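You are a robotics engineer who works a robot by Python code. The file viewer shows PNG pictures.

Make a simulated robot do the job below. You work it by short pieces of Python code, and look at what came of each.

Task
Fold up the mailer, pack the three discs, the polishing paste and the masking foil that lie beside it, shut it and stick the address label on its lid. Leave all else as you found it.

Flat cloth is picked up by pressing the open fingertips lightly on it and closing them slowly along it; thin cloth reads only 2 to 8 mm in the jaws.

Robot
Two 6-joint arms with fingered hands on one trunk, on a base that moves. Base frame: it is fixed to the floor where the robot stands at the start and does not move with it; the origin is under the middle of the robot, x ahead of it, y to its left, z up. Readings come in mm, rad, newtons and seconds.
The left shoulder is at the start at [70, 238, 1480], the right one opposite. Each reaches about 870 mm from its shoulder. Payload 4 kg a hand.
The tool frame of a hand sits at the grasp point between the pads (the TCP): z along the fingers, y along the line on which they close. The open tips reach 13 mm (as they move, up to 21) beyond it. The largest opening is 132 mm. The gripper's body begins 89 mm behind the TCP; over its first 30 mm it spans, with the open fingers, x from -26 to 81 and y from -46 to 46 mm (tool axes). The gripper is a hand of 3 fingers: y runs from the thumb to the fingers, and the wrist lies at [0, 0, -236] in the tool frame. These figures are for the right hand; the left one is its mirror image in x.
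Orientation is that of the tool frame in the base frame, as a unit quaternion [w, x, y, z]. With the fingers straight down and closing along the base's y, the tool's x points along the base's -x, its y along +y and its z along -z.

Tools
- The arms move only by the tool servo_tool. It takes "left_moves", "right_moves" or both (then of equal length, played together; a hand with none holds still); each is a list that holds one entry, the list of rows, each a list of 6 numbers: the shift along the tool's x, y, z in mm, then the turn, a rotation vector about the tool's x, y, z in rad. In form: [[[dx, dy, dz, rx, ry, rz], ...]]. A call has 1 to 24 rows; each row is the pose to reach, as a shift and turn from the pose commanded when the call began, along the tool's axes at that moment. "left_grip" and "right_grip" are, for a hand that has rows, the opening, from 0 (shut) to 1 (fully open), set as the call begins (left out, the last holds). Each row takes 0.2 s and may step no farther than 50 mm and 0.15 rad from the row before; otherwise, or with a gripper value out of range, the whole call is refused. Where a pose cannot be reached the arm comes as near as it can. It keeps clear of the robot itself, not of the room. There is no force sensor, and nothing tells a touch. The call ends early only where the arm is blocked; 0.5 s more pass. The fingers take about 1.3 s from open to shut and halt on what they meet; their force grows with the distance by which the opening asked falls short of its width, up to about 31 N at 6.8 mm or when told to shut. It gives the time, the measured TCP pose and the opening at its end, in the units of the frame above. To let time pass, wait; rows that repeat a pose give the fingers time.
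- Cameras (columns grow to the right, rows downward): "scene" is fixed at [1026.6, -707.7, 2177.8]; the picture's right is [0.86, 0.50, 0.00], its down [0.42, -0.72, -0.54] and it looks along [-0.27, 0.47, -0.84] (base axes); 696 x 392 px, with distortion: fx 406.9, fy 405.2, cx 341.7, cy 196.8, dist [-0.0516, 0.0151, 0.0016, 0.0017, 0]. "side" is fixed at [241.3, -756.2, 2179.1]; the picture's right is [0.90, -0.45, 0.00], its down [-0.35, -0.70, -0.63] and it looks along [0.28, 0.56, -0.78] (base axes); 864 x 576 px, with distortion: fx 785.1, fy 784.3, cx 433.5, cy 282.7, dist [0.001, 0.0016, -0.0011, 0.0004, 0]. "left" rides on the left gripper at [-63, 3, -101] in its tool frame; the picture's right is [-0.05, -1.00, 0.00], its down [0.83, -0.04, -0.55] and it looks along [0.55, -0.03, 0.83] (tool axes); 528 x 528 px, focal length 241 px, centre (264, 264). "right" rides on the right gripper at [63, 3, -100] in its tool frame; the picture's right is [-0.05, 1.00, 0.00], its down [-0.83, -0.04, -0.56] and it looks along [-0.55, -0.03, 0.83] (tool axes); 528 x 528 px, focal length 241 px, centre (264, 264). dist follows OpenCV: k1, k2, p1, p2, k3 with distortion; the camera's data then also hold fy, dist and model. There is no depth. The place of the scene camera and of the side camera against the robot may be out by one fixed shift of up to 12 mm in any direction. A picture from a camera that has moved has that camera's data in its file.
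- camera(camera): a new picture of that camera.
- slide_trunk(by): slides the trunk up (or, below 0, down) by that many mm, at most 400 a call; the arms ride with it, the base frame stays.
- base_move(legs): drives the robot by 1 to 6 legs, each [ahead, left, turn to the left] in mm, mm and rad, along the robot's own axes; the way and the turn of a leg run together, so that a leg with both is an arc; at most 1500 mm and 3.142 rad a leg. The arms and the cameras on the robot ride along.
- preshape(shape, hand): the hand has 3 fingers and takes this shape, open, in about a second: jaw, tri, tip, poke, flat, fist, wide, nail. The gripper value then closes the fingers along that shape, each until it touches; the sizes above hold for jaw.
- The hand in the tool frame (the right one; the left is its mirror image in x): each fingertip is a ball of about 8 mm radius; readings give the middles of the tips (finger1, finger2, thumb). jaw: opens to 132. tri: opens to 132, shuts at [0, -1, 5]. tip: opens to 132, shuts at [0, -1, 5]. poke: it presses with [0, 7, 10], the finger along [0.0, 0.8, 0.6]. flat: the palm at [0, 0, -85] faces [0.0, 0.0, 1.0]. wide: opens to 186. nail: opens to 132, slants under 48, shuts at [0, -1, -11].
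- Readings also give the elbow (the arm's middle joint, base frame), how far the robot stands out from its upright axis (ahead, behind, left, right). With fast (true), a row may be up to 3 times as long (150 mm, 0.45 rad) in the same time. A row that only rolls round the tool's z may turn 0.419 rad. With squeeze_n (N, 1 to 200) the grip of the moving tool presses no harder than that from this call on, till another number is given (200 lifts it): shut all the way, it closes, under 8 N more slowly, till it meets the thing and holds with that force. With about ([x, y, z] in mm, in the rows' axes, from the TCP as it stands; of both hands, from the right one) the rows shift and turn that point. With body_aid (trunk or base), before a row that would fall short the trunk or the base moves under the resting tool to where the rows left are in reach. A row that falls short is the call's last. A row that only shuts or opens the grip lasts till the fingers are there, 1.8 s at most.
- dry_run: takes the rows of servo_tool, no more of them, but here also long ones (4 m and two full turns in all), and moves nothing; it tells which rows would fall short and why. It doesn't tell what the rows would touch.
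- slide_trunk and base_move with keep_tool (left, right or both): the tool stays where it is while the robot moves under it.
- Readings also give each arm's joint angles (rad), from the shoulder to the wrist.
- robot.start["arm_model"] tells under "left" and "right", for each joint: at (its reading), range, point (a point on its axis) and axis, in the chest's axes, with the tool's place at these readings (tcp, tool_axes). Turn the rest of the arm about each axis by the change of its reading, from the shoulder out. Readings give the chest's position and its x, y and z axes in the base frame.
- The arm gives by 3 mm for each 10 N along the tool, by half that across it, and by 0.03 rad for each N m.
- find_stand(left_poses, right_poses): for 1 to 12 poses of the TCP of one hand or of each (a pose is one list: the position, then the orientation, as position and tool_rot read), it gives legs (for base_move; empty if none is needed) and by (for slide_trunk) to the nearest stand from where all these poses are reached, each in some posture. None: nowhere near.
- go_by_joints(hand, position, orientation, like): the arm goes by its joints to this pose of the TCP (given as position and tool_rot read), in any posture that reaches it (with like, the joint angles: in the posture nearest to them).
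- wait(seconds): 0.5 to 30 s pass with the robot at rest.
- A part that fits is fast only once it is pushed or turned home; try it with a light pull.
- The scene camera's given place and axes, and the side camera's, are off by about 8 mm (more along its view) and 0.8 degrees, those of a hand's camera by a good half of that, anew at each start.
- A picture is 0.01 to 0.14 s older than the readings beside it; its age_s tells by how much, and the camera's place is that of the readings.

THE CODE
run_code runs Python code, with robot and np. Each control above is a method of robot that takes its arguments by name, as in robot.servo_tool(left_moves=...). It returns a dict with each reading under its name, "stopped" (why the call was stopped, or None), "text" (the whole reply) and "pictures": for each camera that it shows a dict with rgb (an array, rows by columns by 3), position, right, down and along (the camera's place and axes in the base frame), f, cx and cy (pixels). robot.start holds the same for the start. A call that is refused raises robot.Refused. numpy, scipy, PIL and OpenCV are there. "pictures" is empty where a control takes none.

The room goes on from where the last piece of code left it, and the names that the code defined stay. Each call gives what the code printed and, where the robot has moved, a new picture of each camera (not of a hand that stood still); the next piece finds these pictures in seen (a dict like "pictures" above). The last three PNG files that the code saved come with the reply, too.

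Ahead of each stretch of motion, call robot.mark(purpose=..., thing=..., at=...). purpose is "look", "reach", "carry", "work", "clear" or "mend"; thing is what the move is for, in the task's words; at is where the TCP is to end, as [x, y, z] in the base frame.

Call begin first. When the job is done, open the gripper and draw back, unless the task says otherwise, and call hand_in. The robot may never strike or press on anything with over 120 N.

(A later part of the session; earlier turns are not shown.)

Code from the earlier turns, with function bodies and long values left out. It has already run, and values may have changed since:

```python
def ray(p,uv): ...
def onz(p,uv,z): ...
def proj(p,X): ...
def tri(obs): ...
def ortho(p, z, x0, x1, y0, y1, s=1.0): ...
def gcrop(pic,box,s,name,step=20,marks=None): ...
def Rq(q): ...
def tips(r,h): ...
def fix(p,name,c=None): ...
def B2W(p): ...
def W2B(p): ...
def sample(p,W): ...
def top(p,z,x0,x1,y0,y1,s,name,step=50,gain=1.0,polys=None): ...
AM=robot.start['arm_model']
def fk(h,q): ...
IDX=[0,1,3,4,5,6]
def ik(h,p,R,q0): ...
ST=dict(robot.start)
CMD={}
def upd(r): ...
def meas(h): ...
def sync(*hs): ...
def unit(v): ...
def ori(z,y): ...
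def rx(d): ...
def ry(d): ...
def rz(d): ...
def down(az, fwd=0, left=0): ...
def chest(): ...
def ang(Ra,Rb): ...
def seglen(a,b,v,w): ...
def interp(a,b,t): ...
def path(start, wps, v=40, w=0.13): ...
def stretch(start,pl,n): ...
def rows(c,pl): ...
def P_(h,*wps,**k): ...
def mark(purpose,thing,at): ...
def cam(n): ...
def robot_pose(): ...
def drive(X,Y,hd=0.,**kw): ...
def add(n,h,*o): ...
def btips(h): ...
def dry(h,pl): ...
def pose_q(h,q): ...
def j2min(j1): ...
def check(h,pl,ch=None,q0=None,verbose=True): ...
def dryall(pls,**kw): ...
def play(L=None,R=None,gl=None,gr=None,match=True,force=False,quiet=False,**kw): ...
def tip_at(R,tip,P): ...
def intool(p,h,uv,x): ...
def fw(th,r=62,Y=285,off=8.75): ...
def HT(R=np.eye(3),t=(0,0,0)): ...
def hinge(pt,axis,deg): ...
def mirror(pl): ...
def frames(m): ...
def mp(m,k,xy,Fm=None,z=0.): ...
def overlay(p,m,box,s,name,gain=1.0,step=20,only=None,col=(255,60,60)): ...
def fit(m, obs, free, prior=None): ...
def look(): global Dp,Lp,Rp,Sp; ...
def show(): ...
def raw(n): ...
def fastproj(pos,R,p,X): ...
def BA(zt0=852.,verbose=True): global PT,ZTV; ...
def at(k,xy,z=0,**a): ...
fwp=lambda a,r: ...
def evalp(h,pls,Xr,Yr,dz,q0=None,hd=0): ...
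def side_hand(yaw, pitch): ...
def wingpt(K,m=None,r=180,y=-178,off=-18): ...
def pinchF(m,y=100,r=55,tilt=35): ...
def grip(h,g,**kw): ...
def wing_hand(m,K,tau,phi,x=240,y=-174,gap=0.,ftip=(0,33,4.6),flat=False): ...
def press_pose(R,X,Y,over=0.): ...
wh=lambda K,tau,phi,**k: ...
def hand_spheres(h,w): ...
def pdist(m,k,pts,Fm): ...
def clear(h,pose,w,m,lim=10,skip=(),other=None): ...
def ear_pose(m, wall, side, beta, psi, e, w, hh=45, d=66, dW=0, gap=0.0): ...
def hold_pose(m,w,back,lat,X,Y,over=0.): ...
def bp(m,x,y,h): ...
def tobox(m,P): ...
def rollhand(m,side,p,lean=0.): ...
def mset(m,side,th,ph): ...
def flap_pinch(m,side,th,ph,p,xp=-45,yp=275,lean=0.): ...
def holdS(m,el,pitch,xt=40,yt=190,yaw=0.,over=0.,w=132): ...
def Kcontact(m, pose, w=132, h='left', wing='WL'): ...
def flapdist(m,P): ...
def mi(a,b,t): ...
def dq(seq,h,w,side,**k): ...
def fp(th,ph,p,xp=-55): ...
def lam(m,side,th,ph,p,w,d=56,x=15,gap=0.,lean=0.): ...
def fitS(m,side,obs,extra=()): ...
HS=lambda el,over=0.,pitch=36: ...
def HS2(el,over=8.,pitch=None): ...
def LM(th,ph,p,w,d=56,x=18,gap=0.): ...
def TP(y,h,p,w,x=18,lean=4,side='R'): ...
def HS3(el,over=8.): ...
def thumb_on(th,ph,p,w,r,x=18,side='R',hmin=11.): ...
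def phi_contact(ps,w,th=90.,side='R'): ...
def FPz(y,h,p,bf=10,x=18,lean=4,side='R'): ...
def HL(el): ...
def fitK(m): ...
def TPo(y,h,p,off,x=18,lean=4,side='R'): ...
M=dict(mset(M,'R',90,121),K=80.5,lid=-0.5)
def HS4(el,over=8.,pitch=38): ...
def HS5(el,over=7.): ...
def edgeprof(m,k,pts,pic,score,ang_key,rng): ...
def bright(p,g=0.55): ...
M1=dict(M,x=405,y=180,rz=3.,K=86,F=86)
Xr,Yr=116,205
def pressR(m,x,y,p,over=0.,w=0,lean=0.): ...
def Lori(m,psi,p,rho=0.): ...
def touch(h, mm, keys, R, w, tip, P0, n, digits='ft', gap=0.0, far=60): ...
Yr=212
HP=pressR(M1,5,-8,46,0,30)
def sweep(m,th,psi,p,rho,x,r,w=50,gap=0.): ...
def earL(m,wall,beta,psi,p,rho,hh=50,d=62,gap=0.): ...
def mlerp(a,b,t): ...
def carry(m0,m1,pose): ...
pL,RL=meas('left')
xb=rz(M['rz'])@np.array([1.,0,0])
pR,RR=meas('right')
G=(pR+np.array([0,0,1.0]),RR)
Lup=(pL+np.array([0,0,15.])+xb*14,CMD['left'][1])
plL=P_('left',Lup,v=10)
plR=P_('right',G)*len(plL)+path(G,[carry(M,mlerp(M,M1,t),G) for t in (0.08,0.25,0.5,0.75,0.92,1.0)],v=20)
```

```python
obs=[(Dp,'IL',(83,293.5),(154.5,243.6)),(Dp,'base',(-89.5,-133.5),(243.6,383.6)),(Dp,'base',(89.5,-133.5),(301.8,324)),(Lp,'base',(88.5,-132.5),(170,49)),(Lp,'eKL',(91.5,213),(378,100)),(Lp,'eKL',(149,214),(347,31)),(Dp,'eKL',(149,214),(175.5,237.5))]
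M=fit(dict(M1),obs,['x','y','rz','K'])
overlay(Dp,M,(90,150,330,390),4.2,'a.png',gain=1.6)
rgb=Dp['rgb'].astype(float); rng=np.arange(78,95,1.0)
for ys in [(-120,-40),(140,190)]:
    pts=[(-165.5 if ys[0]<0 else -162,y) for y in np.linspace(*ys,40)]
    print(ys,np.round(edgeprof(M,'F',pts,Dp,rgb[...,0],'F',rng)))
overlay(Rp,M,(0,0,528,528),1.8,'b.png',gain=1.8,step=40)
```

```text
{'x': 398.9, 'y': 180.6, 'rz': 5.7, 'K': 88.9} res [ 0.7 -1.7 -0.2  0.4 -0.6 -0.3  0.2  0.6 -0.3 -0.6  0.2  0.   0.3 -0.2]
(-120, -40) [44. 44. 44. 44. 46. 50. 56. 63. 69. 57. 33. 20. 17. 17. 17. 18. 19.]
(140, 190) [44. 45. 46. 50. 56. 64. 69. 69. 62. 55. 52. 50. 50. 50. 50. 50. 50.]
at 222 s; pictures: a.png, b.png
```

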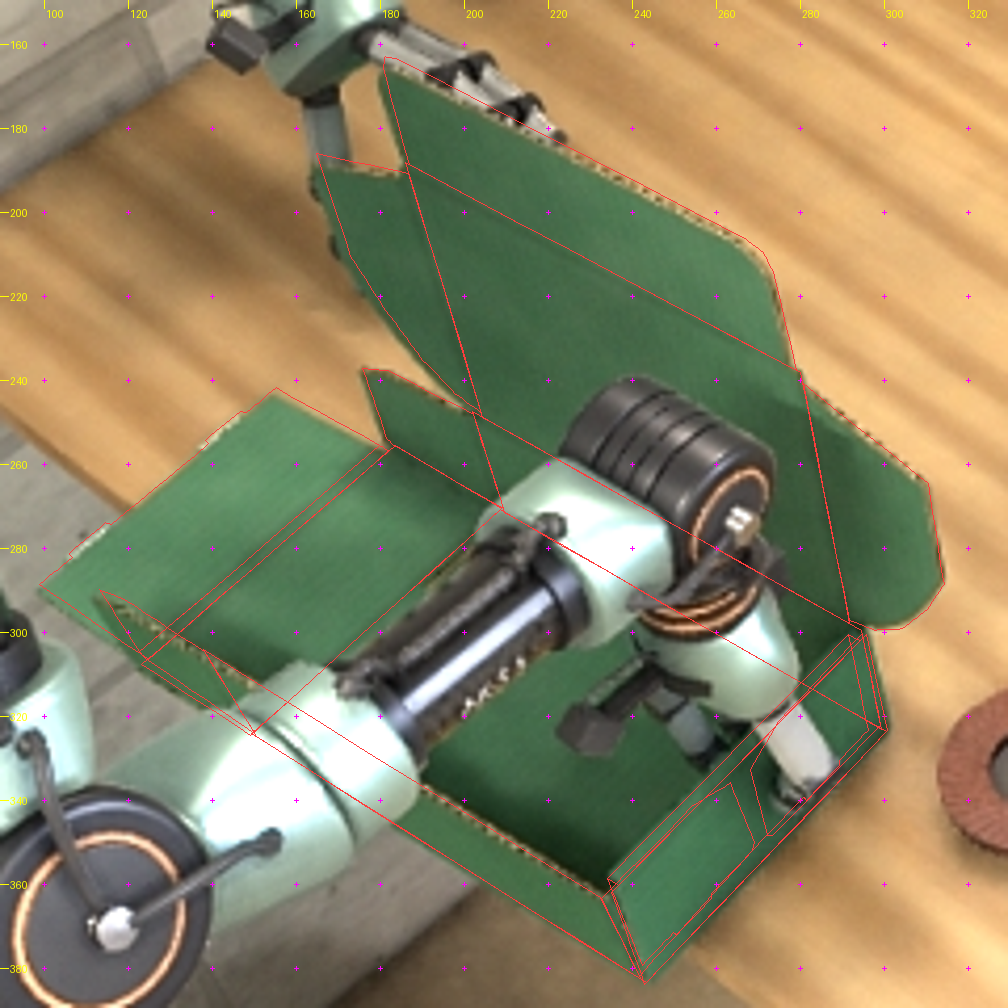

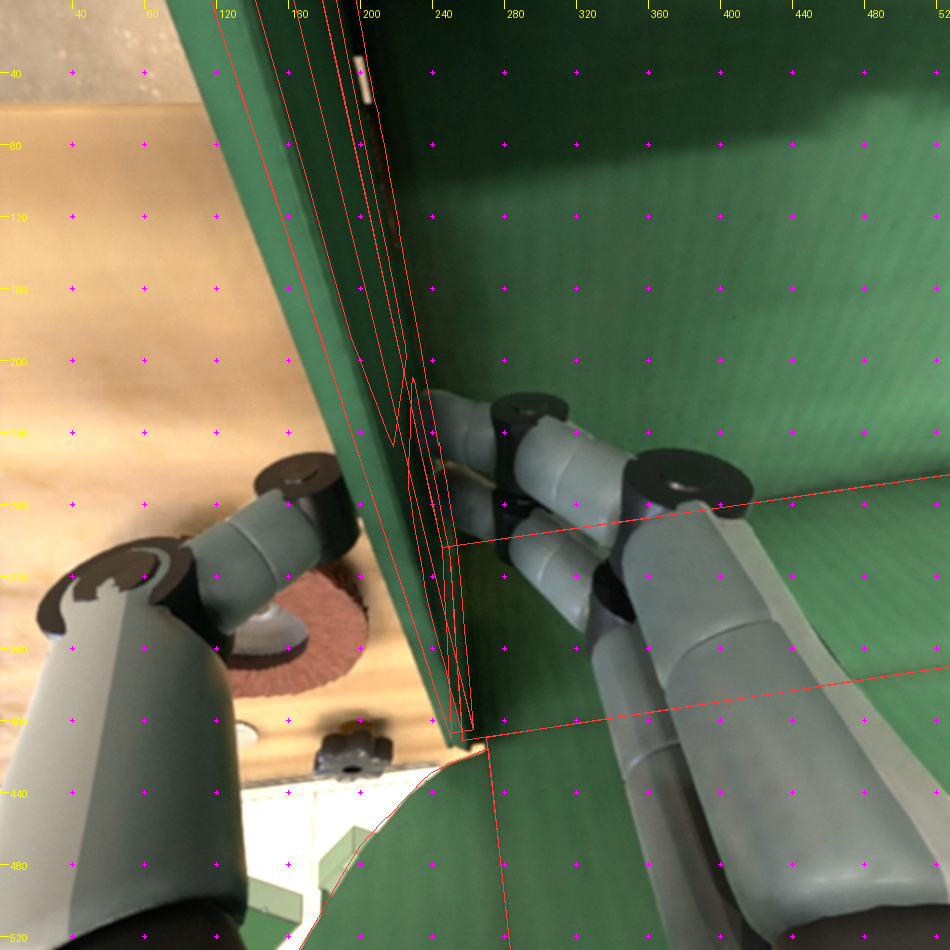

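```python
M['F']=85.7
yb=rz(M['rz'])@np.array([0,1.,0]); xb=rz(M['rz'])@np.array([1.,0,0])
p,R=CMD['right']
pl=P_('right',(p-yb*3,R),(p-yb*6+np.array([0,0,3.]),R),(p-yb*8+np.array([0,0,14.]),R))
mark('clear','mailer',pl[-1][0])
play(R=pl,gr=56/132,squeeze_n=200)
print(ST['right_fingertips'],[np.round(tobox(M,t),1) for t in btips('right')])
look()
overlay(Dp,M,(90,150,330,390),4.2,'a.png',gain=1.6)
gcrop(bright(Rp),(0,0,528,528),1.8,'b.png',step=40)
```

```text
left p [566.4 448.5 928.8] cmd-meas [ 2.1 -1.4  0.4] dang 0.3 w 131.7 q [0.236, 0.017, 0.0, 1.107, 0.916, -1.536, -1.239]
right p [425.   61.7 910.8] cmd-meas [ 0.8 -0.4 -0.3] dang 0.5 w 68.9 q [-0.396, 0.471, 0.0, 1.902, 0.525, -1.405, -1.477]
chest [ 116.2  388.5 1479.5] [0.03, 0.08, -0.1]
[[12.4, 35.8, 3.9], [-11.7, 35.5, 4.1], [0.6, -53.1, 3.9]] [array([  4. , -84.2,  56.7]), array([ 28. , -86. ,  57.9]), array([  10.9, -173.3,   48.9])]
at 224 s; pictures: scene, right, side, a.png, b.png
```

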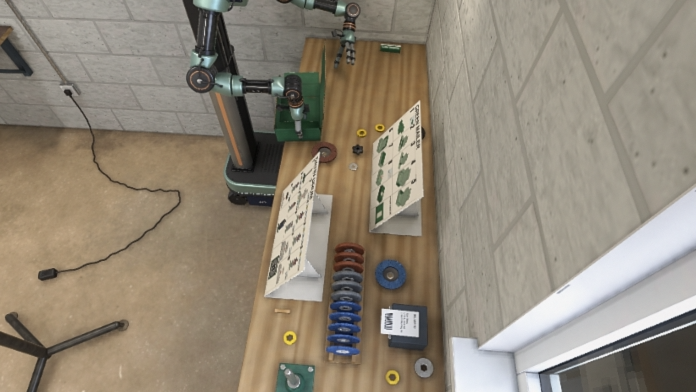

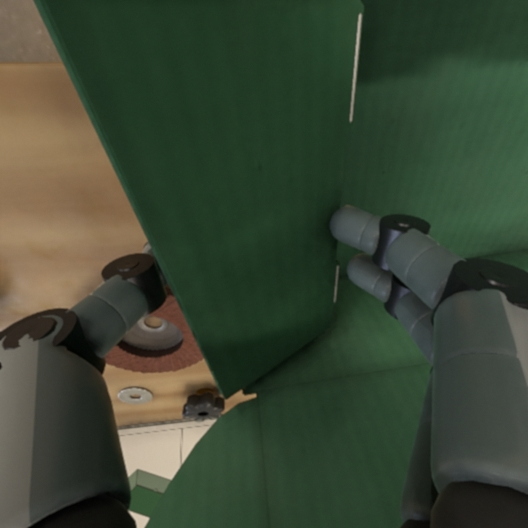

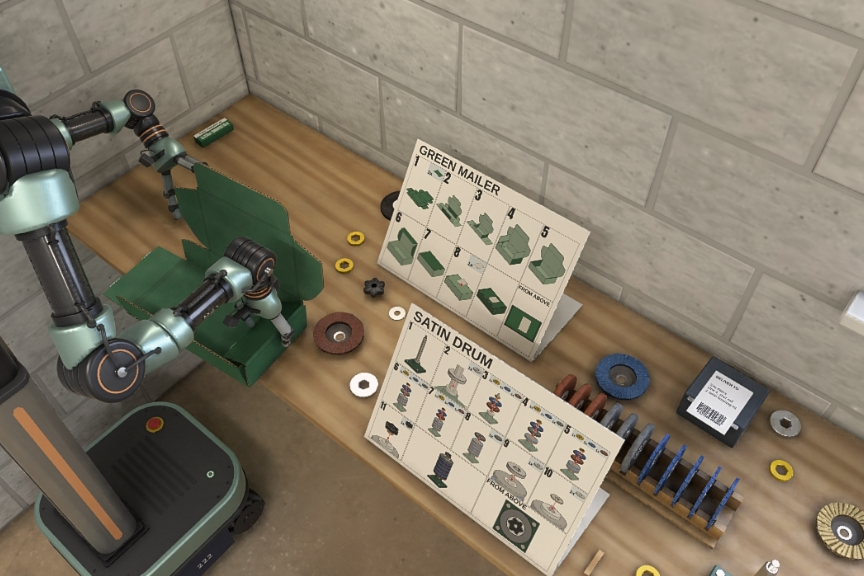

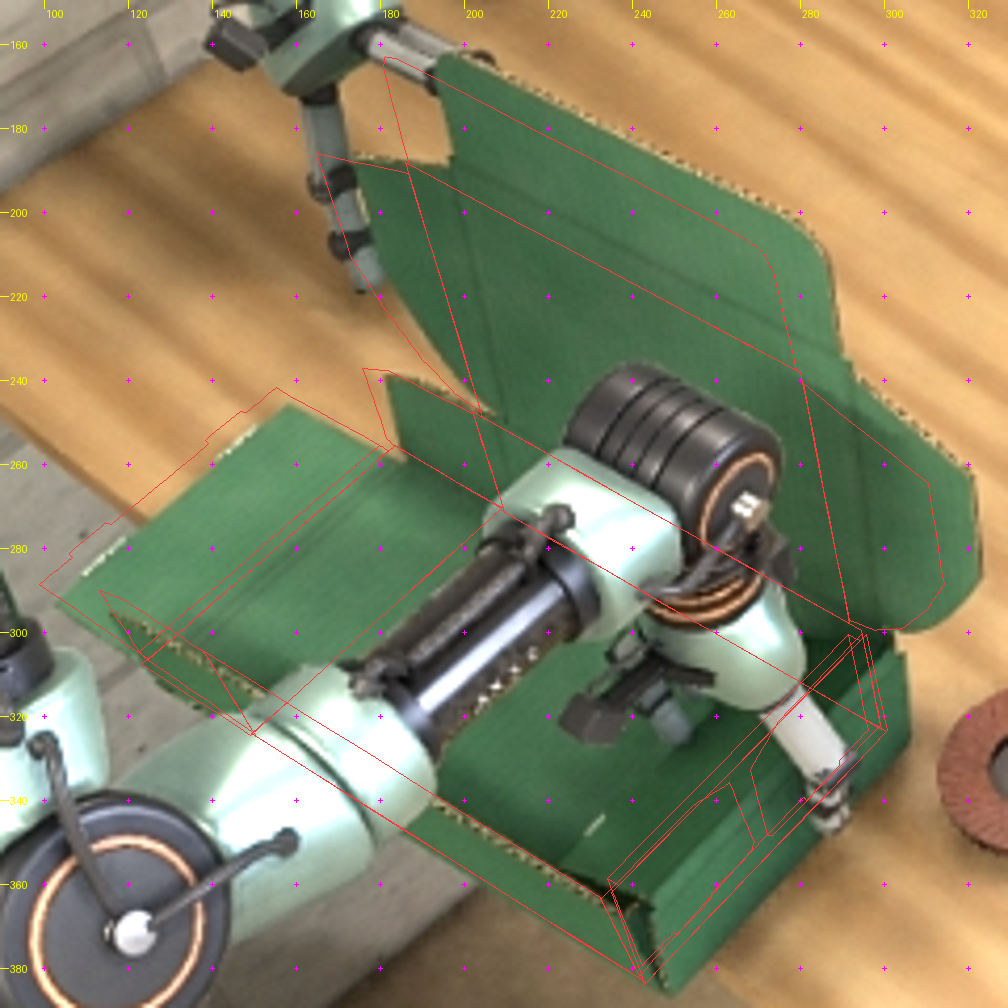

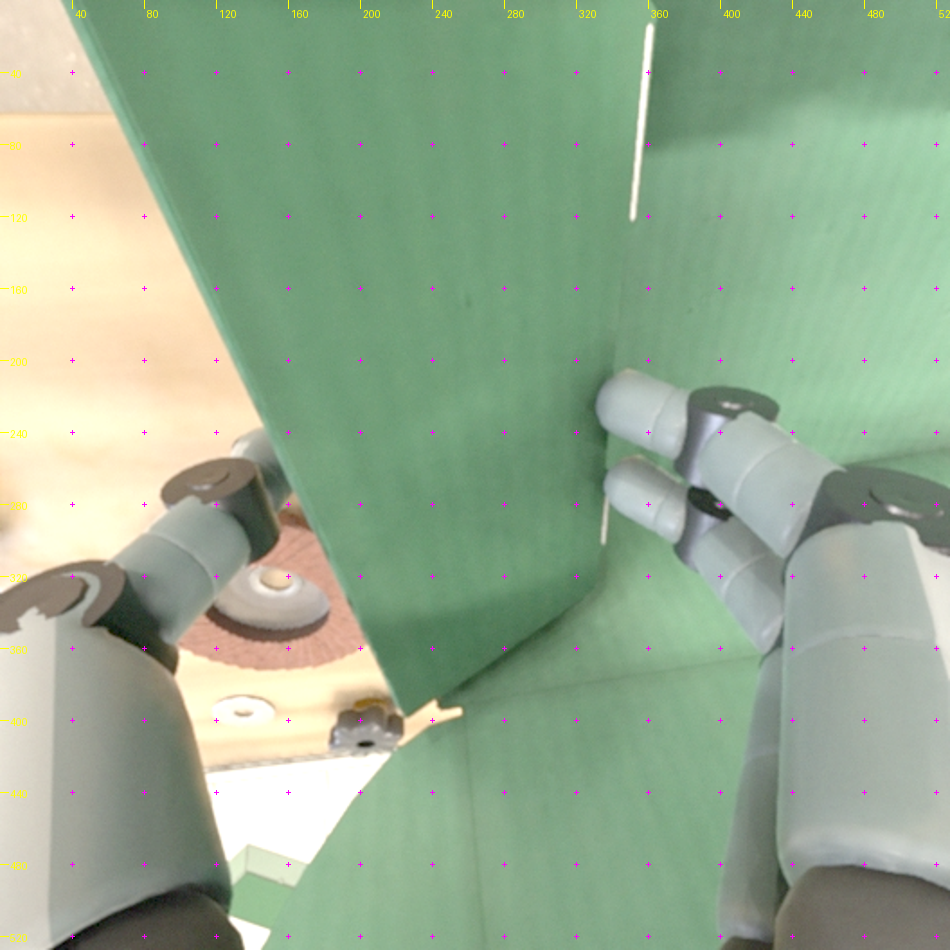

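```python
def enh(p,box,lo=None,hi=None):
    a=p['rgb'].astype(float); c=a[box[1]:box[3],box[0]:box[2],1]; lo=np.percentile(c,1) if lo is None else lo; hi=np.percentile(c,97) if hi is None else hi
    return (np.clip((a-lo*0.6)/(hi*1.15-lo*0.6),0,1)*255).astype(np.uint8)
b=(320,0,400,140); gcrop(enh(Rp,b),b,7.5,'a.png',step=20)
b=(200,290,320,400); gcrop(enh(Dp,b,10,130),b,8.5,'b.png',step=10)
b=(190,230,380,420); gcrop(enh(Rp,b,10,90),b,5.5,'c.png',step=20)
```

```text
at 224 s; pictures: a.png, b.png, c.png
```

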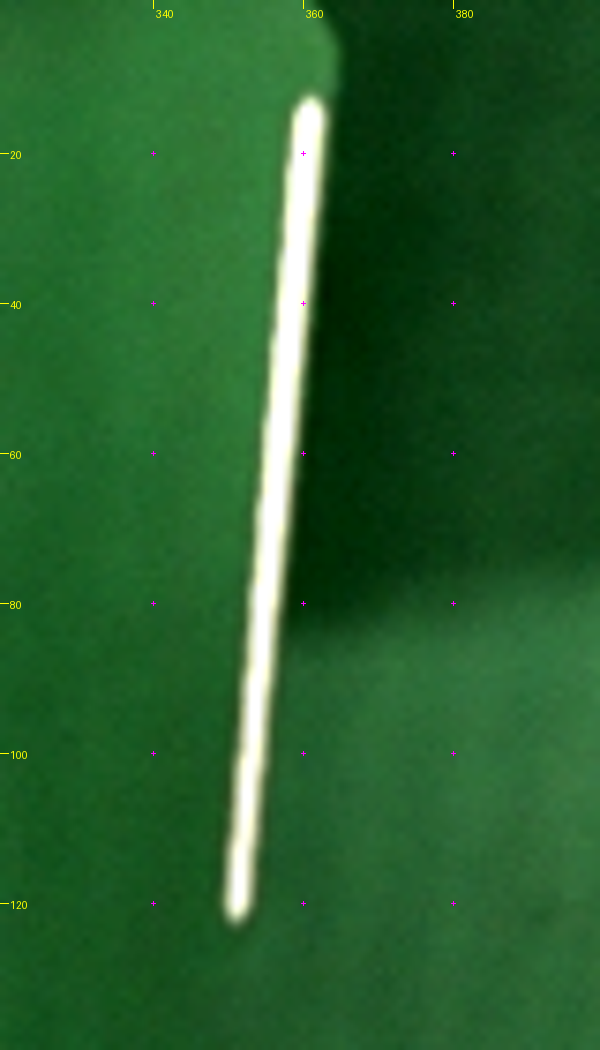

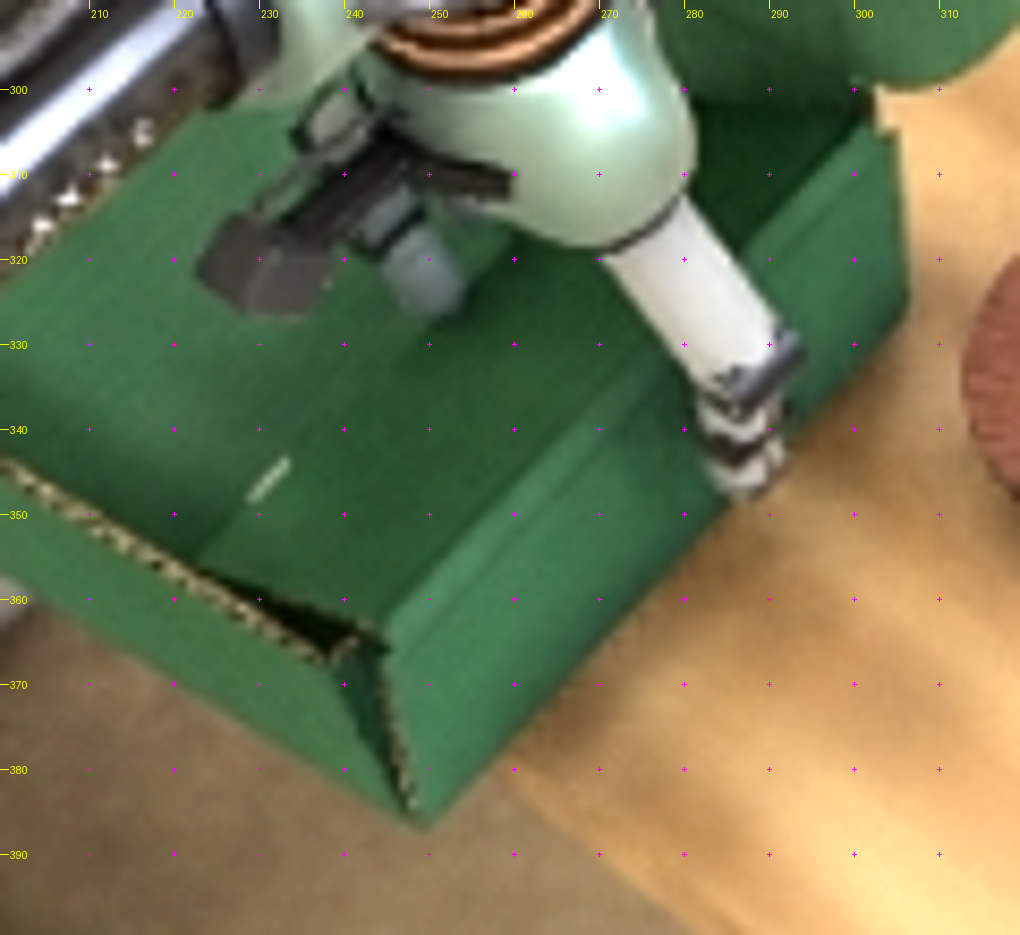

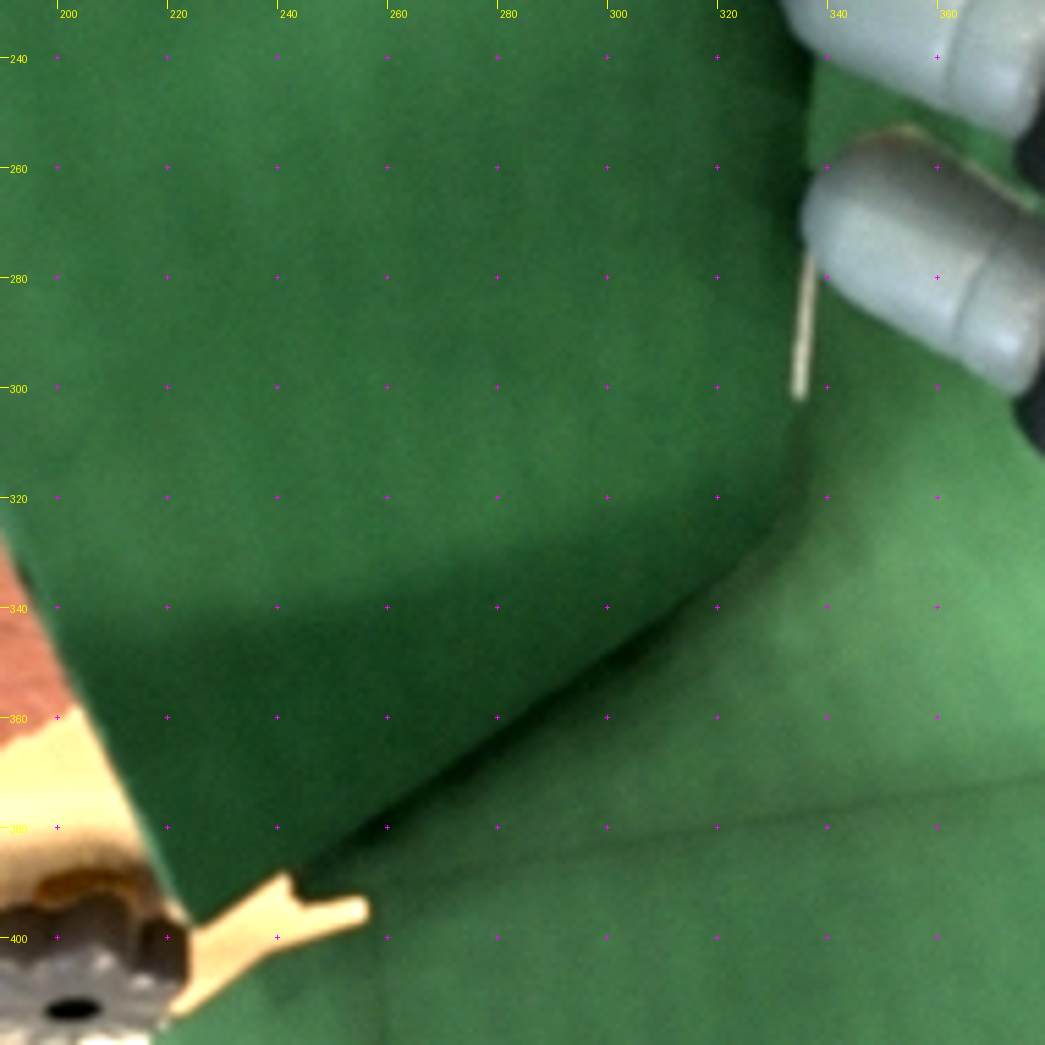

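```python
m=dict(M,x=400,y=173,K=84,SR=80,spR=60,IR=70)
obs=[(Dp,'IL',(83,293.5),(157.8,245.8)),(Dp,'base',(-89.5,-133.5),(249.3,387)),(Dp,'base',(89.5,-133.5),(306.5,325.5)),(Dp,'eKL',(149,214),(180.3,238.7)),(Dp,'WL',(312,191),(173.5,186.5)),(Dp,'tuck',(342,119.5),(197,189)),
     (Dp,'SR',(-89.5,-210.5),(245.3,366.5)),(Dp,'SR',(89.5,-210.5),(304.8,304.5)),(Dp,'F',(-165.5,-129.3),(238.5,366.5)),
     (Rp,'IR',(-60,-295.5),(361,13)),(Rp,'IR',(-35,-295.5),(351,121.5)),(Rp,'IR',(60,-295.5),(335,302)),(Rp,'IR',(85,-217.5),(224,398)),(Rp,'lid',(167,-122),(256,395))]
m=fit(m,obs,['x','y','rz','K','F','SR','spR','IR'])
overlay(Dp,m,(90,150,330,390),4.2,'a.png',gain=1.6)
overlay(Rp,m,(0,0,528,528),1.8,'b.png',gain=1.8,step=40)
print([np.round(tobox(m,t),1) for t in btips('right')])
```

```text
{'x': 398.6, 'y': 165.6, 'rz': 6.5, 'K': 85.0, 'F': 86.2, 'SR': 84.7, 'spR': 11.6, 'IR': 107.6} res [-0.2  0.1  0.2  0.8 -0.2  1.  -0.3  1.3  0.  -0.6 -0.1 -1.4 -0.9  1.1 -1.1  0.6  0.5  0.4 -0.5  9.3  0.7 -1.6  0.1  1.4 -0.1 -1.5 -0.1 -6.2]
[array([  4.8, -69.4,  56.7]), array([ 28.8, -71.5,  57.9]), array([  10.5, -158.6,   48.9])]
at 224 s; pictures: a.png, b.png
```

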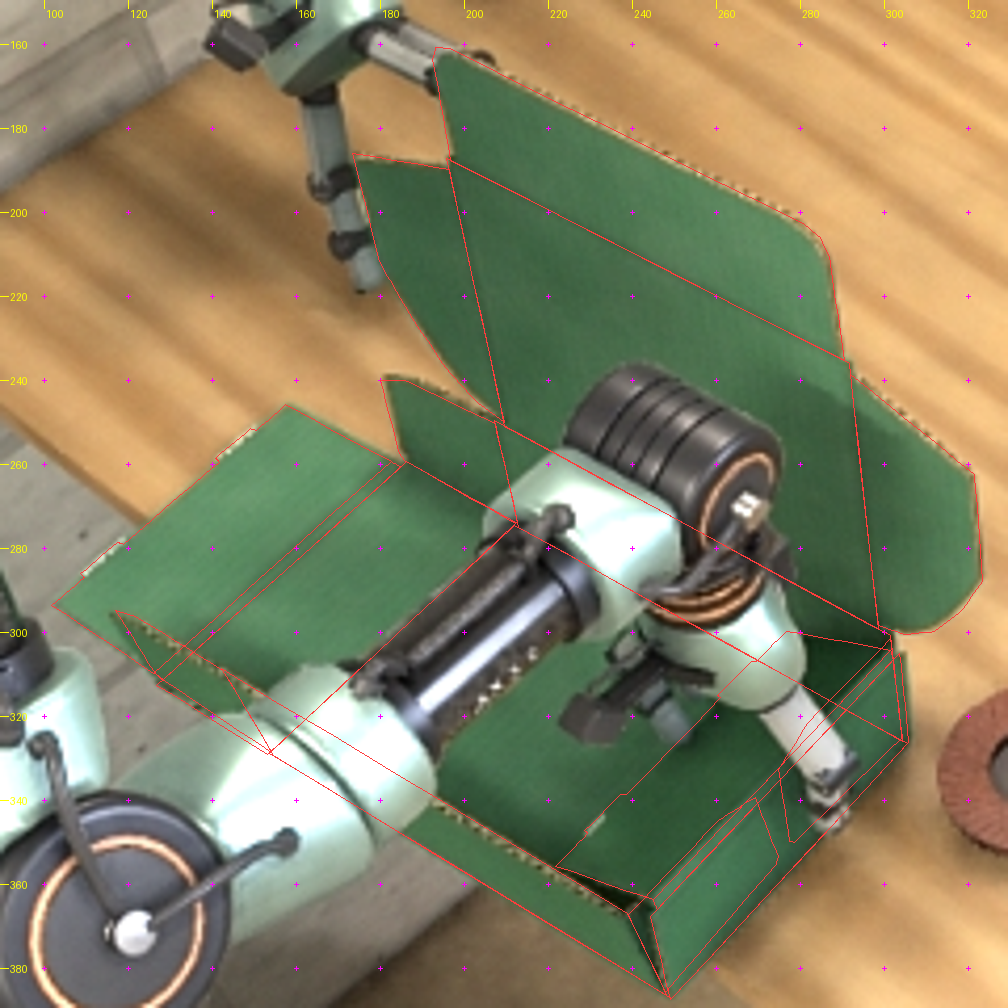

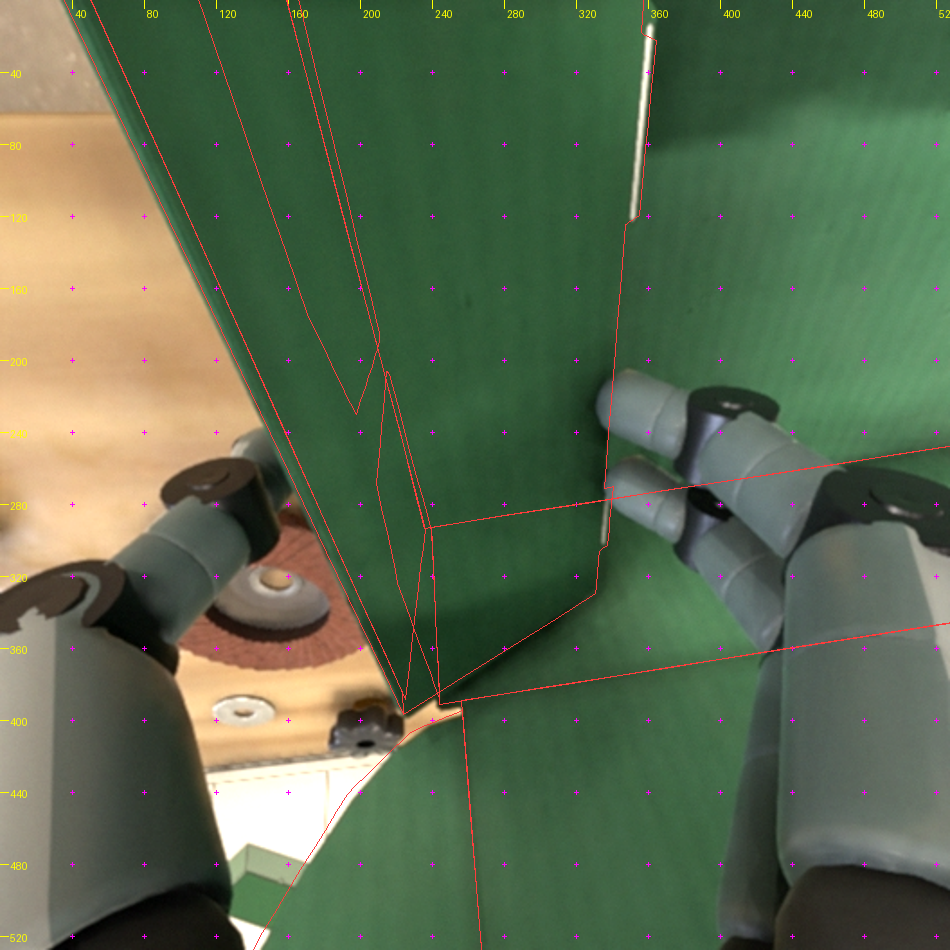

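```python
M=dict(m)
Mc=dict(M,SR=90,spR=90,IR=90)
def pinchW(m,side,x,h,p,lean=4):
    sg=-1 if side=='R' else 1; R=rollhand(m,side,p,lean); return tip_at(R,(0,0,4),bp(m,x,sg*129.3,h)),R
def Rori(m,psi,p,rho=0.):
    R0=rz(-m['rz'])@Lori(m,psi,p,rho); S_=np.diag([1,-1,1.]); return rz(m['rz'])@ori(S_@R0[:,2],S_@R0[:,1])
def topPress(m,h,x,psi,p,over=0.,yy=127.,htop=83.):
    R=Lori(m,psi,p) if h=='left' else Rori(m,psi,p); tip=(12 if h=='left' else -12,-1,3.)
    return tip_at(R,tip,bp(m,x,-yy if h=='left' else yy,htop+8-over)),R
def sval(h,ps,Xr,Yr,dz,hd=0,q0=None):
    cp=np.array([Xr,Yr,1479.+dz]); cR=rz(hd); q,e=ik(h,cR.T@(ps[0]-cp),cR.T@ps[1],q0 if q0 is not None else ST[h+'_joint angles'])
    rg=np.array(AM[h]['range']); return e,q[1]-j2min(q[0]),np.minimum(q-rg[:,0],rg[:,1]-q)[IDX].min(),q
PR=pinchW(Mc,'R',30,30,72)
print(clear('right',PR,9,Mc,8))
for psi,p in ((0,20),(10,20),(20,20)):
    PL=topPress(Mc,'left',-45,psi,p); print(psi,p,clear('left',PL,0,Mc,10,other=('right',PR,9)))
PL=topPress(Mc,'left',-45,10,20)
for dz in (0,-80,-160):
  for Xr in (0,-50,-100,-150,-200):
    best=None
    for hd in (0,10,20):
      for Yr in range(-120,160,20):
        a=sval('left',PL,Xr,Yr,dz,hd); b=sval('right',PR,Xr,Yr,dz,hd)
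        sc=min(a[1],b[1]) if max(a[0],b[0])<1 and min(a[2],b[2])>0.05 and min(a[3][3],b[3][3])>0.45 else -9
        if best is None or sc>best[0]: best=(round(sc,3),hd,Yr,np.round(a[3][IDX],2).tolist(),np.round(b[3][IDX],2).tolist())
    print(dz,Xr,best)
```

```text
['eKR:ttip 3', 'SR:ttip -1', 'spR:fmid 5', 'IR:ftip -1']
0 20 ['eFR:ftip 6', 'SR:ftip 4', 'spR:ftip 3', 'IR:ftip 4', 'other:ftip-cam 1']
10 20 ['eFR:ftip 6', 'SR:ftip 4', 'spR:ftip 3', 'IR:ftip 4', 'other:ftip-cam 1']
20 20 ['eFR:ftip 6', 'SR:ftip 4', 'spR:ftip 3', 'IR:ftip 3', 'other:ftip-cam 2']
0 0 (np.float64(-0.06), 20, -20, [-0.02, -0.21, 1.25, 1.02, -1.45, -0.3], [-0.02, -0.2, 1.5, 0.09, -1.35, -1.36])
0 -50 (np.float64(-0.031), 20, -40, [0.17, -0.18, 1.04, 1.06, -1.42, -0.32], [0.16, -0.17, 1.3, 0.12, -1.32, -1.33])
0 -100 (np.float64(0.013), 20, -60, [0.4, -0.16, 0.71, 1.12, -1.36, -0.4], [0.36, -0.15, 1.03, 0.15, -1.24, -1.32])
0 -150 (np.float64(0.051), 10, 0, [0.42, -0.13, 0.68, 1.21, -1.23, -0.37], [0.7, -0.16, 0.46, 0.2, -1.06, -1.49])
0 -200 (-9, 0, -120, [0.62, 0.2, 0.32, 1.51, -1.33, -0.57], [0.84, -0.4, 0.17, 0.16, -0.69, -1.49])
-80 0 (np.float64(-0.124), 20, -20, [-0.1, -0.27, 1.59, 0.94, -1.61, -0.09], [-0.03, -0.26, 1.76, 0.03, -1.6, -1.35])
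-80 -50 (np.float64(-0.08), 20, -40, [0.08, -0.23, 1.41, 0.99, -1.57, -0.08], [0.14, -0.22, 1.57, 0.07, -1.57, -1.3])
-80 -100 (np.float64(-0.042), 20, -60, [0.27, -0.19, 1.17, 1.04, -1.52, -0.11], [0.32, -0.18, 1.34, 0.11, -1.51, -1.28])
-80 -150 (np.float64(0.036), 20, -80, [0.49, -0.16, 0.85, 1.09, -1.45, -0.19], [0.52, -0.16, 1.04, 0.14, -1.41, -1.27])
-80 -200 (np.float64(0.045), 10, 0, [0.49, -0.15, 0.85, 1.13, -1.3, -0.14], [0.84, -0.15, 0.5, 0.21, -1.23, -1.45])
-160 0 (-9, 0, -120, [-0.38, 0.64, 2.01, 1.77, -1.06, 0.18], [0.5, -0.4, 1.02, 0.34, -1.65, -1.49])
-160 -50 (np.float64(-0.14), 20, -40, [0.07, -0.29, 1.67, 0.94, -1.71, 0.12], [0.19, -0.26, 1.77, 0.02, -1.81, -1.29])
-160 -100 (np.float64(-0.084), 20, -60, [0.24, -0.23, 1.45, 1.0, -1.65, 0.11], [0.35, -0.22, 1.54, 0.08, -1.74, -1.24])
-160 -150 (np.float64(0.007), 20, -100, [0.45, -0.15, 1.17, 1.09, -1.6, 0.06], [0.56, -0.22, 1.22, 0.09, -1.62, -1.21])
-160 -200 (np.float64(0.117), 20, -120, [0.68, -0.12, 0.8, 1.13, -1.52, -0.07], [0.79, -0.18, 0.83, 0.14, -1.46, -1.21])
at 224 s; pictures: none, as the robot has not moved
```

```python
print('cam in box',tobox(M,W2B(Rp['position'])))
b=(30,0,130,110); gcrop(enh(Rp,b,15,110),b,9,'a.png',step=10)
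for a1 in (15,30,45,60,75):
    mm=dict(M,spR=a1,IR=119-a1); Fm=frames(mm)
    pts=[mp(mm,'SR',(-45,-210.5),Fm,z=-1.2),mp(mm,'spR',(-45,-210.5),Fm,z=-1.2),mp(mm,'spR',(-45,-217.5),Fm,z=-1.2),mp(mm,'IR',(-45,-217.5),Fm,z=-1.2),mp(mm,'IR',(-45,-296),Fm)]
    print(a1,np.round(proj(Rp,B2W(np.array(pts))),1).tolist())
for uv in [(180,195),(150,188),(100,172),(140,232),(48,274),(120,325)]:
    print(uv,np.round(onz(Sp,uv,0)))
```

```text
cam in box [ -50.2 -107.2  149. ]
15 [[103.3, 129.1], [102.8, 129.2], [94.7, 133.1], [100.3, 132.7], [357.8, 84.9]]
30 [[103.3, 129.1], [102.6, 129.4], [103.3, 131.7], [109.2, 131.1], [362.3, 84.1]]
45 [[103.3, 129.1], [102.8, 129.4], [112.2, 130.1], [117.8, 129.4], [365.5, 83.4]]
60 [[103.3, 129.1], [103.4, 129.4], [120.5, 128.4], [125.4, 127.8], [367.4, 82.9]]
75 [[103.3, 129.1], [104.3, 129.3], [127.6, 126.8], [131.4, 126.2], [367.8, 82.5]]
(180, 195) [-496.   29.    0.]
(150, 188) [-703.  -24.    0.]
(100, 172) [-1090.   -91.     0.]
(140, 232) [-534. -295.    0.]
(48, 274) [-814. -760.    0.]
(120, 325) [-236. -767.    0.]
at 224 s; pictures: a.png
```

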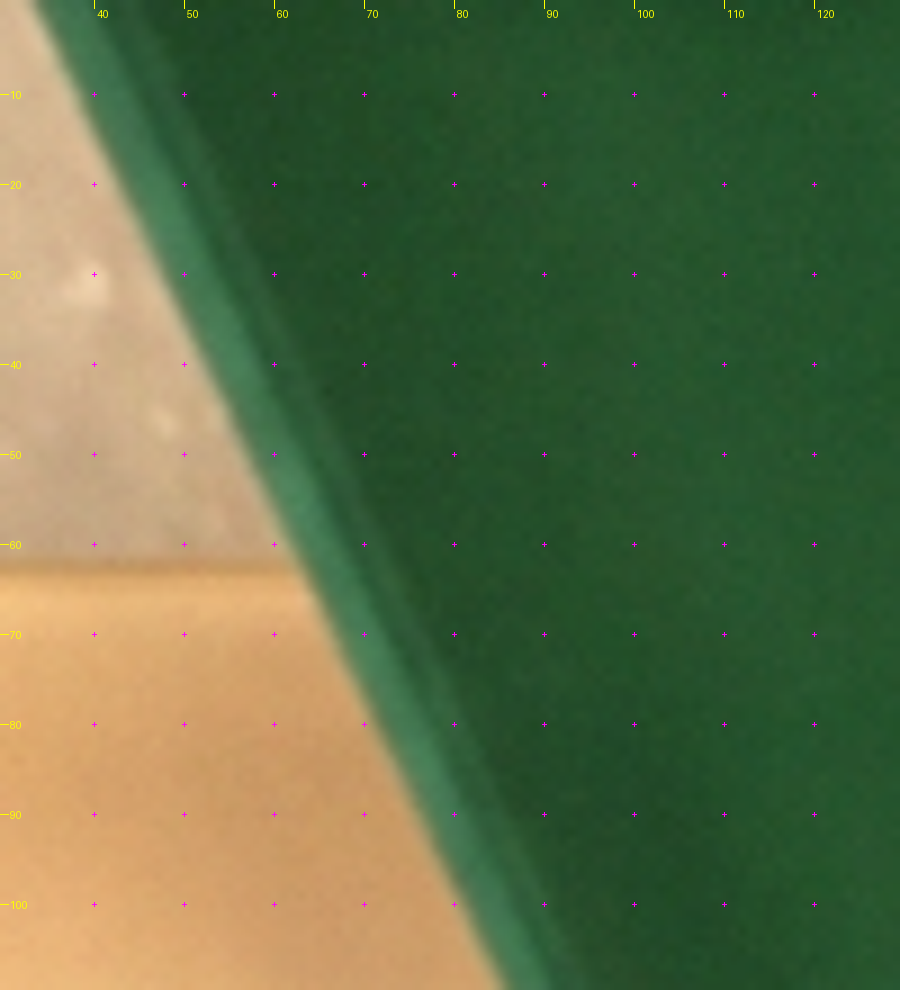

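```python
def TC(m,x,y,h,p,side='R',lean=4):
    R=rollhand(m,side,p,lean); return tip_at(R,(0,0,4),bp(m,x,y,h)),R
p,R=meas('right'); c=tobox(M,p+R@np.array([0,0,4.])); print(c, np.degrees(ang(R,rollhand(M,'R',84,4))))
x0=c[0]
pl=P_('right',TC(M,x0,-112,47,83),TC(M,x0,-115,42,81),v=3)
pl+=path(pl[-1],[TC(M,x0,-119,40,76),TC(M,x0,-122,41,69)],v=0.6,w=0.02)
print(len(pl)); check('right',pl)
mark('mend','mailer',pl[-1][0])
play(R=pl,gr=0,squeeze_n=20)
print(ST['right_fingertips'],[np.round(tobox(M,t),1) for t in btips('right')])
look()
overlay(Dp,dict(M,SR=90,spR=60,IR=120),(90,150,330,390),4.2,'a.png',gain=1.6)
gcrop(bright(Rp),(0,0,528,528),1.8,'b.png',step=40)
```

```text
[  14.7 -105.9   53.9] 3.981529317198366
21
right n 21 ikerr 0.0 margin 0.62 self 0.63 |j6|>1.27 jump 0.04 armYmax 95 armZmin 1063 q [-0.34, 0.64, 0.0, 1.65, 1.01, -1.27, -1.74]
left p [566.6 448.2 928.8] cmd-meas [ 1.9 -1.1  0.4] dang 0.3 w 131.7 q [0.236, 0.017, 0.0, 1.107, 0.916, -1.536, -1.239]
right p [425.5  43.9 897.3] cmd-meas [1.5 0.6 0.3] dang 0.6 w 11.8 q [-0.36, 0.644, 0.0, 1.676, 1.004, -1.269, -1.716]
chest [ 116.4  388.1 1479.5] [0.04, 0.09, -0.1]
[[11.4, 8.7, 4.8], [-12.1, 9.9, 3.8], [-0.2, -11.3, 2.8]] [array([   1.8, -113.8,   42.3]), array([  25.2, -113.6,   45. ]), array([  13.2, -133.5,   37.8])]
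at 229 s; pictures: scene, right, side, a.png, b.png
```

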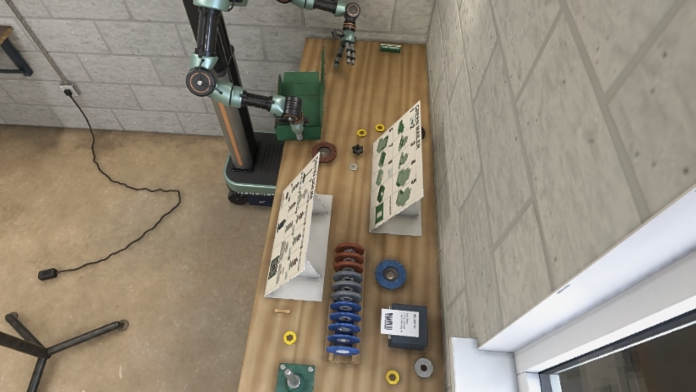

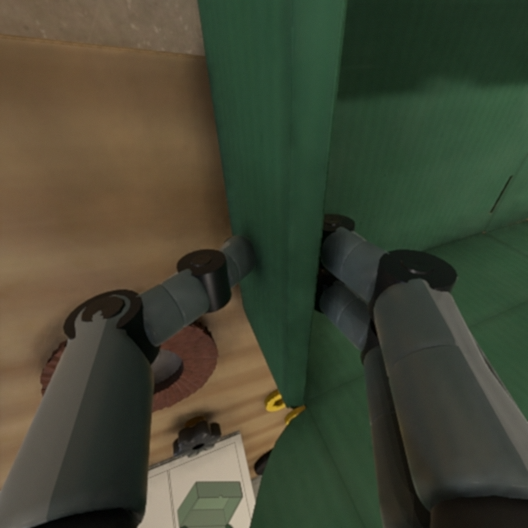

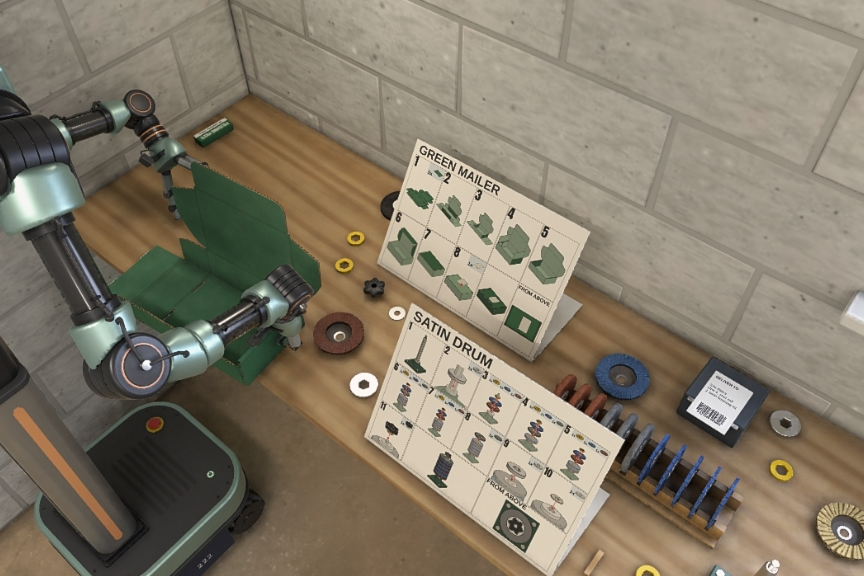

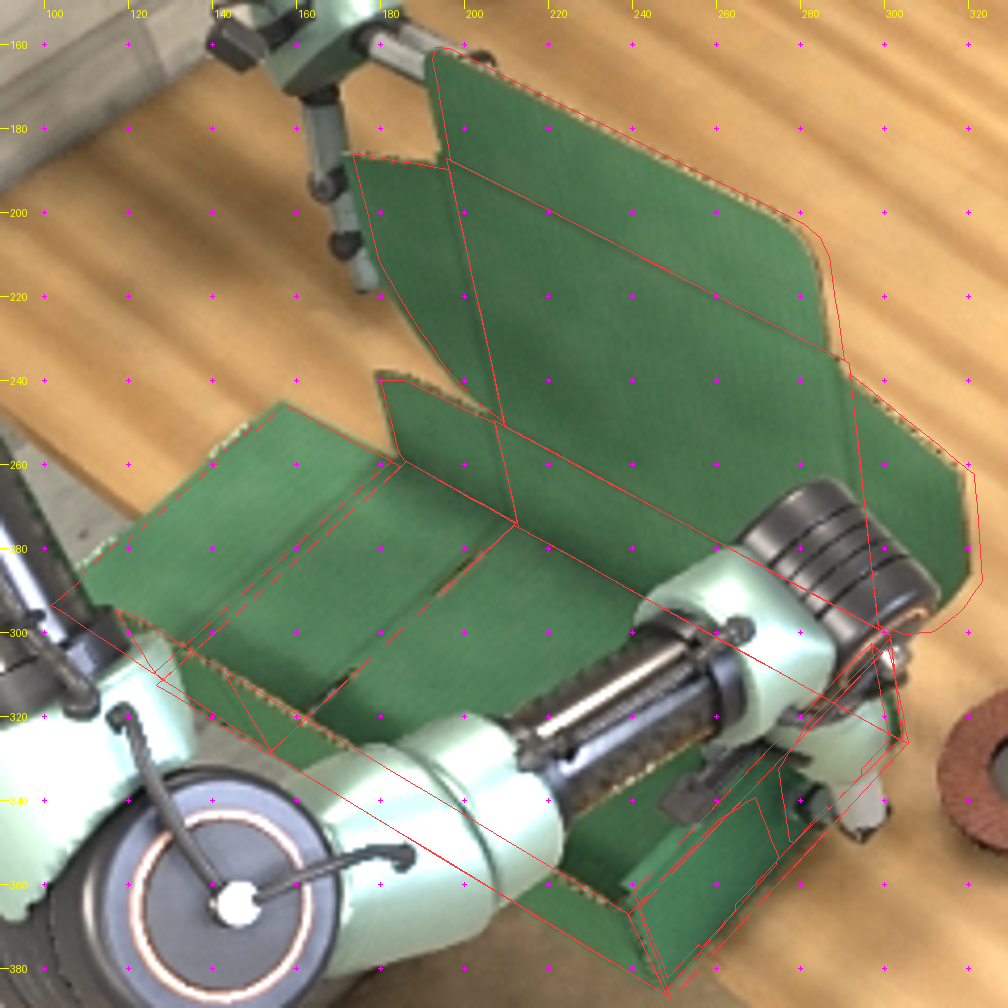

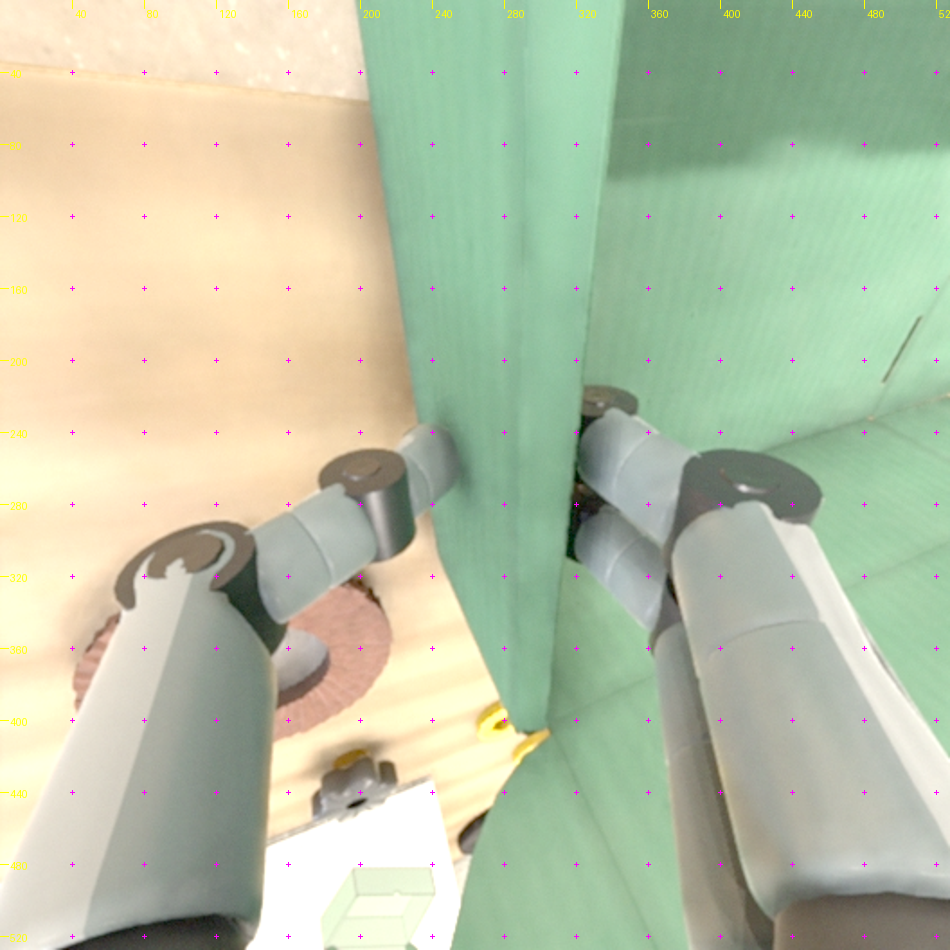

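```python
m=dict(M,SR=90,spR=55,IR=125)
obs=[(Dp,'IL',(83,293.5),(156.7,244.8)),(Dp,'base',(-89.5,-133.5),(247.5,385.8)),(Dp,'eKL',(149,214),(178.6,237.8)),(Dp,'WL',(312,191),(171,185.5)),(Dp,'tuck',(342,119.5),(194.5,188.5)),(Dp,'WR',(312,-191),(319,261.5)),(Rp,'lid',(167,-122),(304.5,406.5)),(Rp,'base',(35,126.5),(511,175.5)),(Rp,'base',(60,126.5),(490.5,212))]
M=fit(m,obs,['x','y','rz','K'])
print([np.round(tobox(M,t),1) for t in btips('right')])
PR=CMD['right']
for x,psi,p in ((-48,15,20),(-50,10,20),(-48,15,16),(-48,20,22)):
    PL=topPress(M,'left',x,psi,p,yy=126); print(x,psi,p,clear('left',PL,0,M,14,other=('right',PR,9)),np.round(PL[0]))
PL=topPress(M,'left',-48,15,18,yy=126)
for dz in (0,-60,-120):
  for Xr in (-30,-70,-110,-150):
    best=None
    for hd in (0,10,20):
      for Yr in range(-100,160,20):
        a=sval('left',PL,Xr,Yr,dz,hd); b=sval('right',PR,Xr,Yr,dz,hd)
        sc=min(a[1],b[1]) if max(a[0],b[0])<1 and min(a[2],b[2])>0.05 and min(a[3][3],b[3][3])>0.5 else -9
        if best is None or sc>best[0]: best=(round(float(sc),3),hd,Yr,np.round(a[3][IDX],2).tolist(),np.round(b[3][IDX],2).tolist())
    print(dz,Xr,best)
```

```text
{'x': 399.0, 'y': 171.8, 'rz': 6.7, 'K': 85.4} res [-1.  -0.1  0.2  0.1 -0.6  1.  -0.1 -0.5 -0.4 -1.9 -0.1 -0.5 -0.3 -6.4 -7.1  7.9 -0.4 -3.6]
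[array([   0.4, -119.9,   42.3]), array([  23.8, -119.7,   45. ]), array([  11.7, -139.6,   37.8])]
-48 15 20 ['eFR:ftip 6', 'SR:ftip 4', 'spR:ftip -1', 'IR:ftip -1', 'other:fmid-fprox 6'] [367.  40. 956.]
-50 10 20 ['eFR:ftip 6', 'SR:ftip 4', 'spR:ftip -1', 'IR:ftip -1', 'other:fmid-fprox 6'] [365.  40. 956.]
-48 15 16 ['F:clip 10', 'eFR:ftip 6', 'SR:ftip 5', 'spR:ftip -1', 'IR:ftip -1', 'other:fmid-fprox 7'] [367.  41. 956.]
-48 20 22 ['eFR:ftip 6', 'SR:ftip 4', 'spR:ftip -1', 'IR:ftip -1', 'other:fmid-fprox 7'] [368.  40. 956.]
0 -30 (-0.05, 20, -20, [0.02, -0.2, 1.18, 1.09, -1.37, -0.31], [0.02, -0.17, 1.49, 0.18, -1.36, -1.36])
0 -70 (-0.02, 20, -40, [0.18, -0.17, 1.0, 1.14, -1.34, -0.33], [0.17, -0.16, 1.32, 0.18, -1.33, -1.34])
0 -110 (0.007, 20, -60, [0.37, -0.14, 0.74, 1.19, -1.31, -0.4], [0.33, -0.15, 1.1, 0.2, -1.27, -1.33])
0 -150 (0.038, 10, -20, [0.34, -0.09, 0.79, 1.29, -1.2, -0.36], [0.61, -0.2, 0.65, 0.2, -1.14, -1.47])
-60 -30 (-0.093, 20, -20, [-0.05, -0.24, 1.46, 1.02, -1.47, -0.13], [0.01, -0.2, 1.69, 0.14, -1.55, -1.33])
-60 -70 (-0.054, 20, -40, [0.1, -0.2, 1.3, 1.07, -1.44, -0.13], [0.15, -0.19, 1.52, 0.15, -1.52, -1.3])
-60 -110 (-0.023, 20, -60, [0.25, -0.17, 1.11, 1.11, -1.41, -0.16], [0.3, -0.17, 1.33, 0.17, -1.47, -1.29])
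-60 -150 (0.032, 20, -80, [0.44, -0.14, 0.85, 1.16, -1.37, -0.23], [0.46, -0.16, 1.09, 0.19, -1.38, -1.28])
-120 -30 (-0.146, 20, -20, [-0.08, -0.3, 1.67, 0.96, -1.58, 0.02], [0.03, -0.24, 1.85, 0.1, -1.73, -1.31])
-120 -70 (-0.093, 20, -40, [0.06, -0.24, 1.53, 1.01, -1.54, 0.03], [0.17, -0.22, 1.69, 0.12, -1.7, -1.28])
-120 -110 (-0.049, 20, -60, [0.21, -0.2, 1.35, 1.06, -1.5, 0.02], [0.31, -0.2, 1.5, 0.14, -1.64, -1.25])
-120 -150 (0.005, 20, -80, [0.37, -0.16, 1.14, 1.11, -1.46, -0.02], [0.46, -0.18, 1.28, 0.17, -1.57, -1.24])
at 229 s; pictures: none, as the robot has not moved
```

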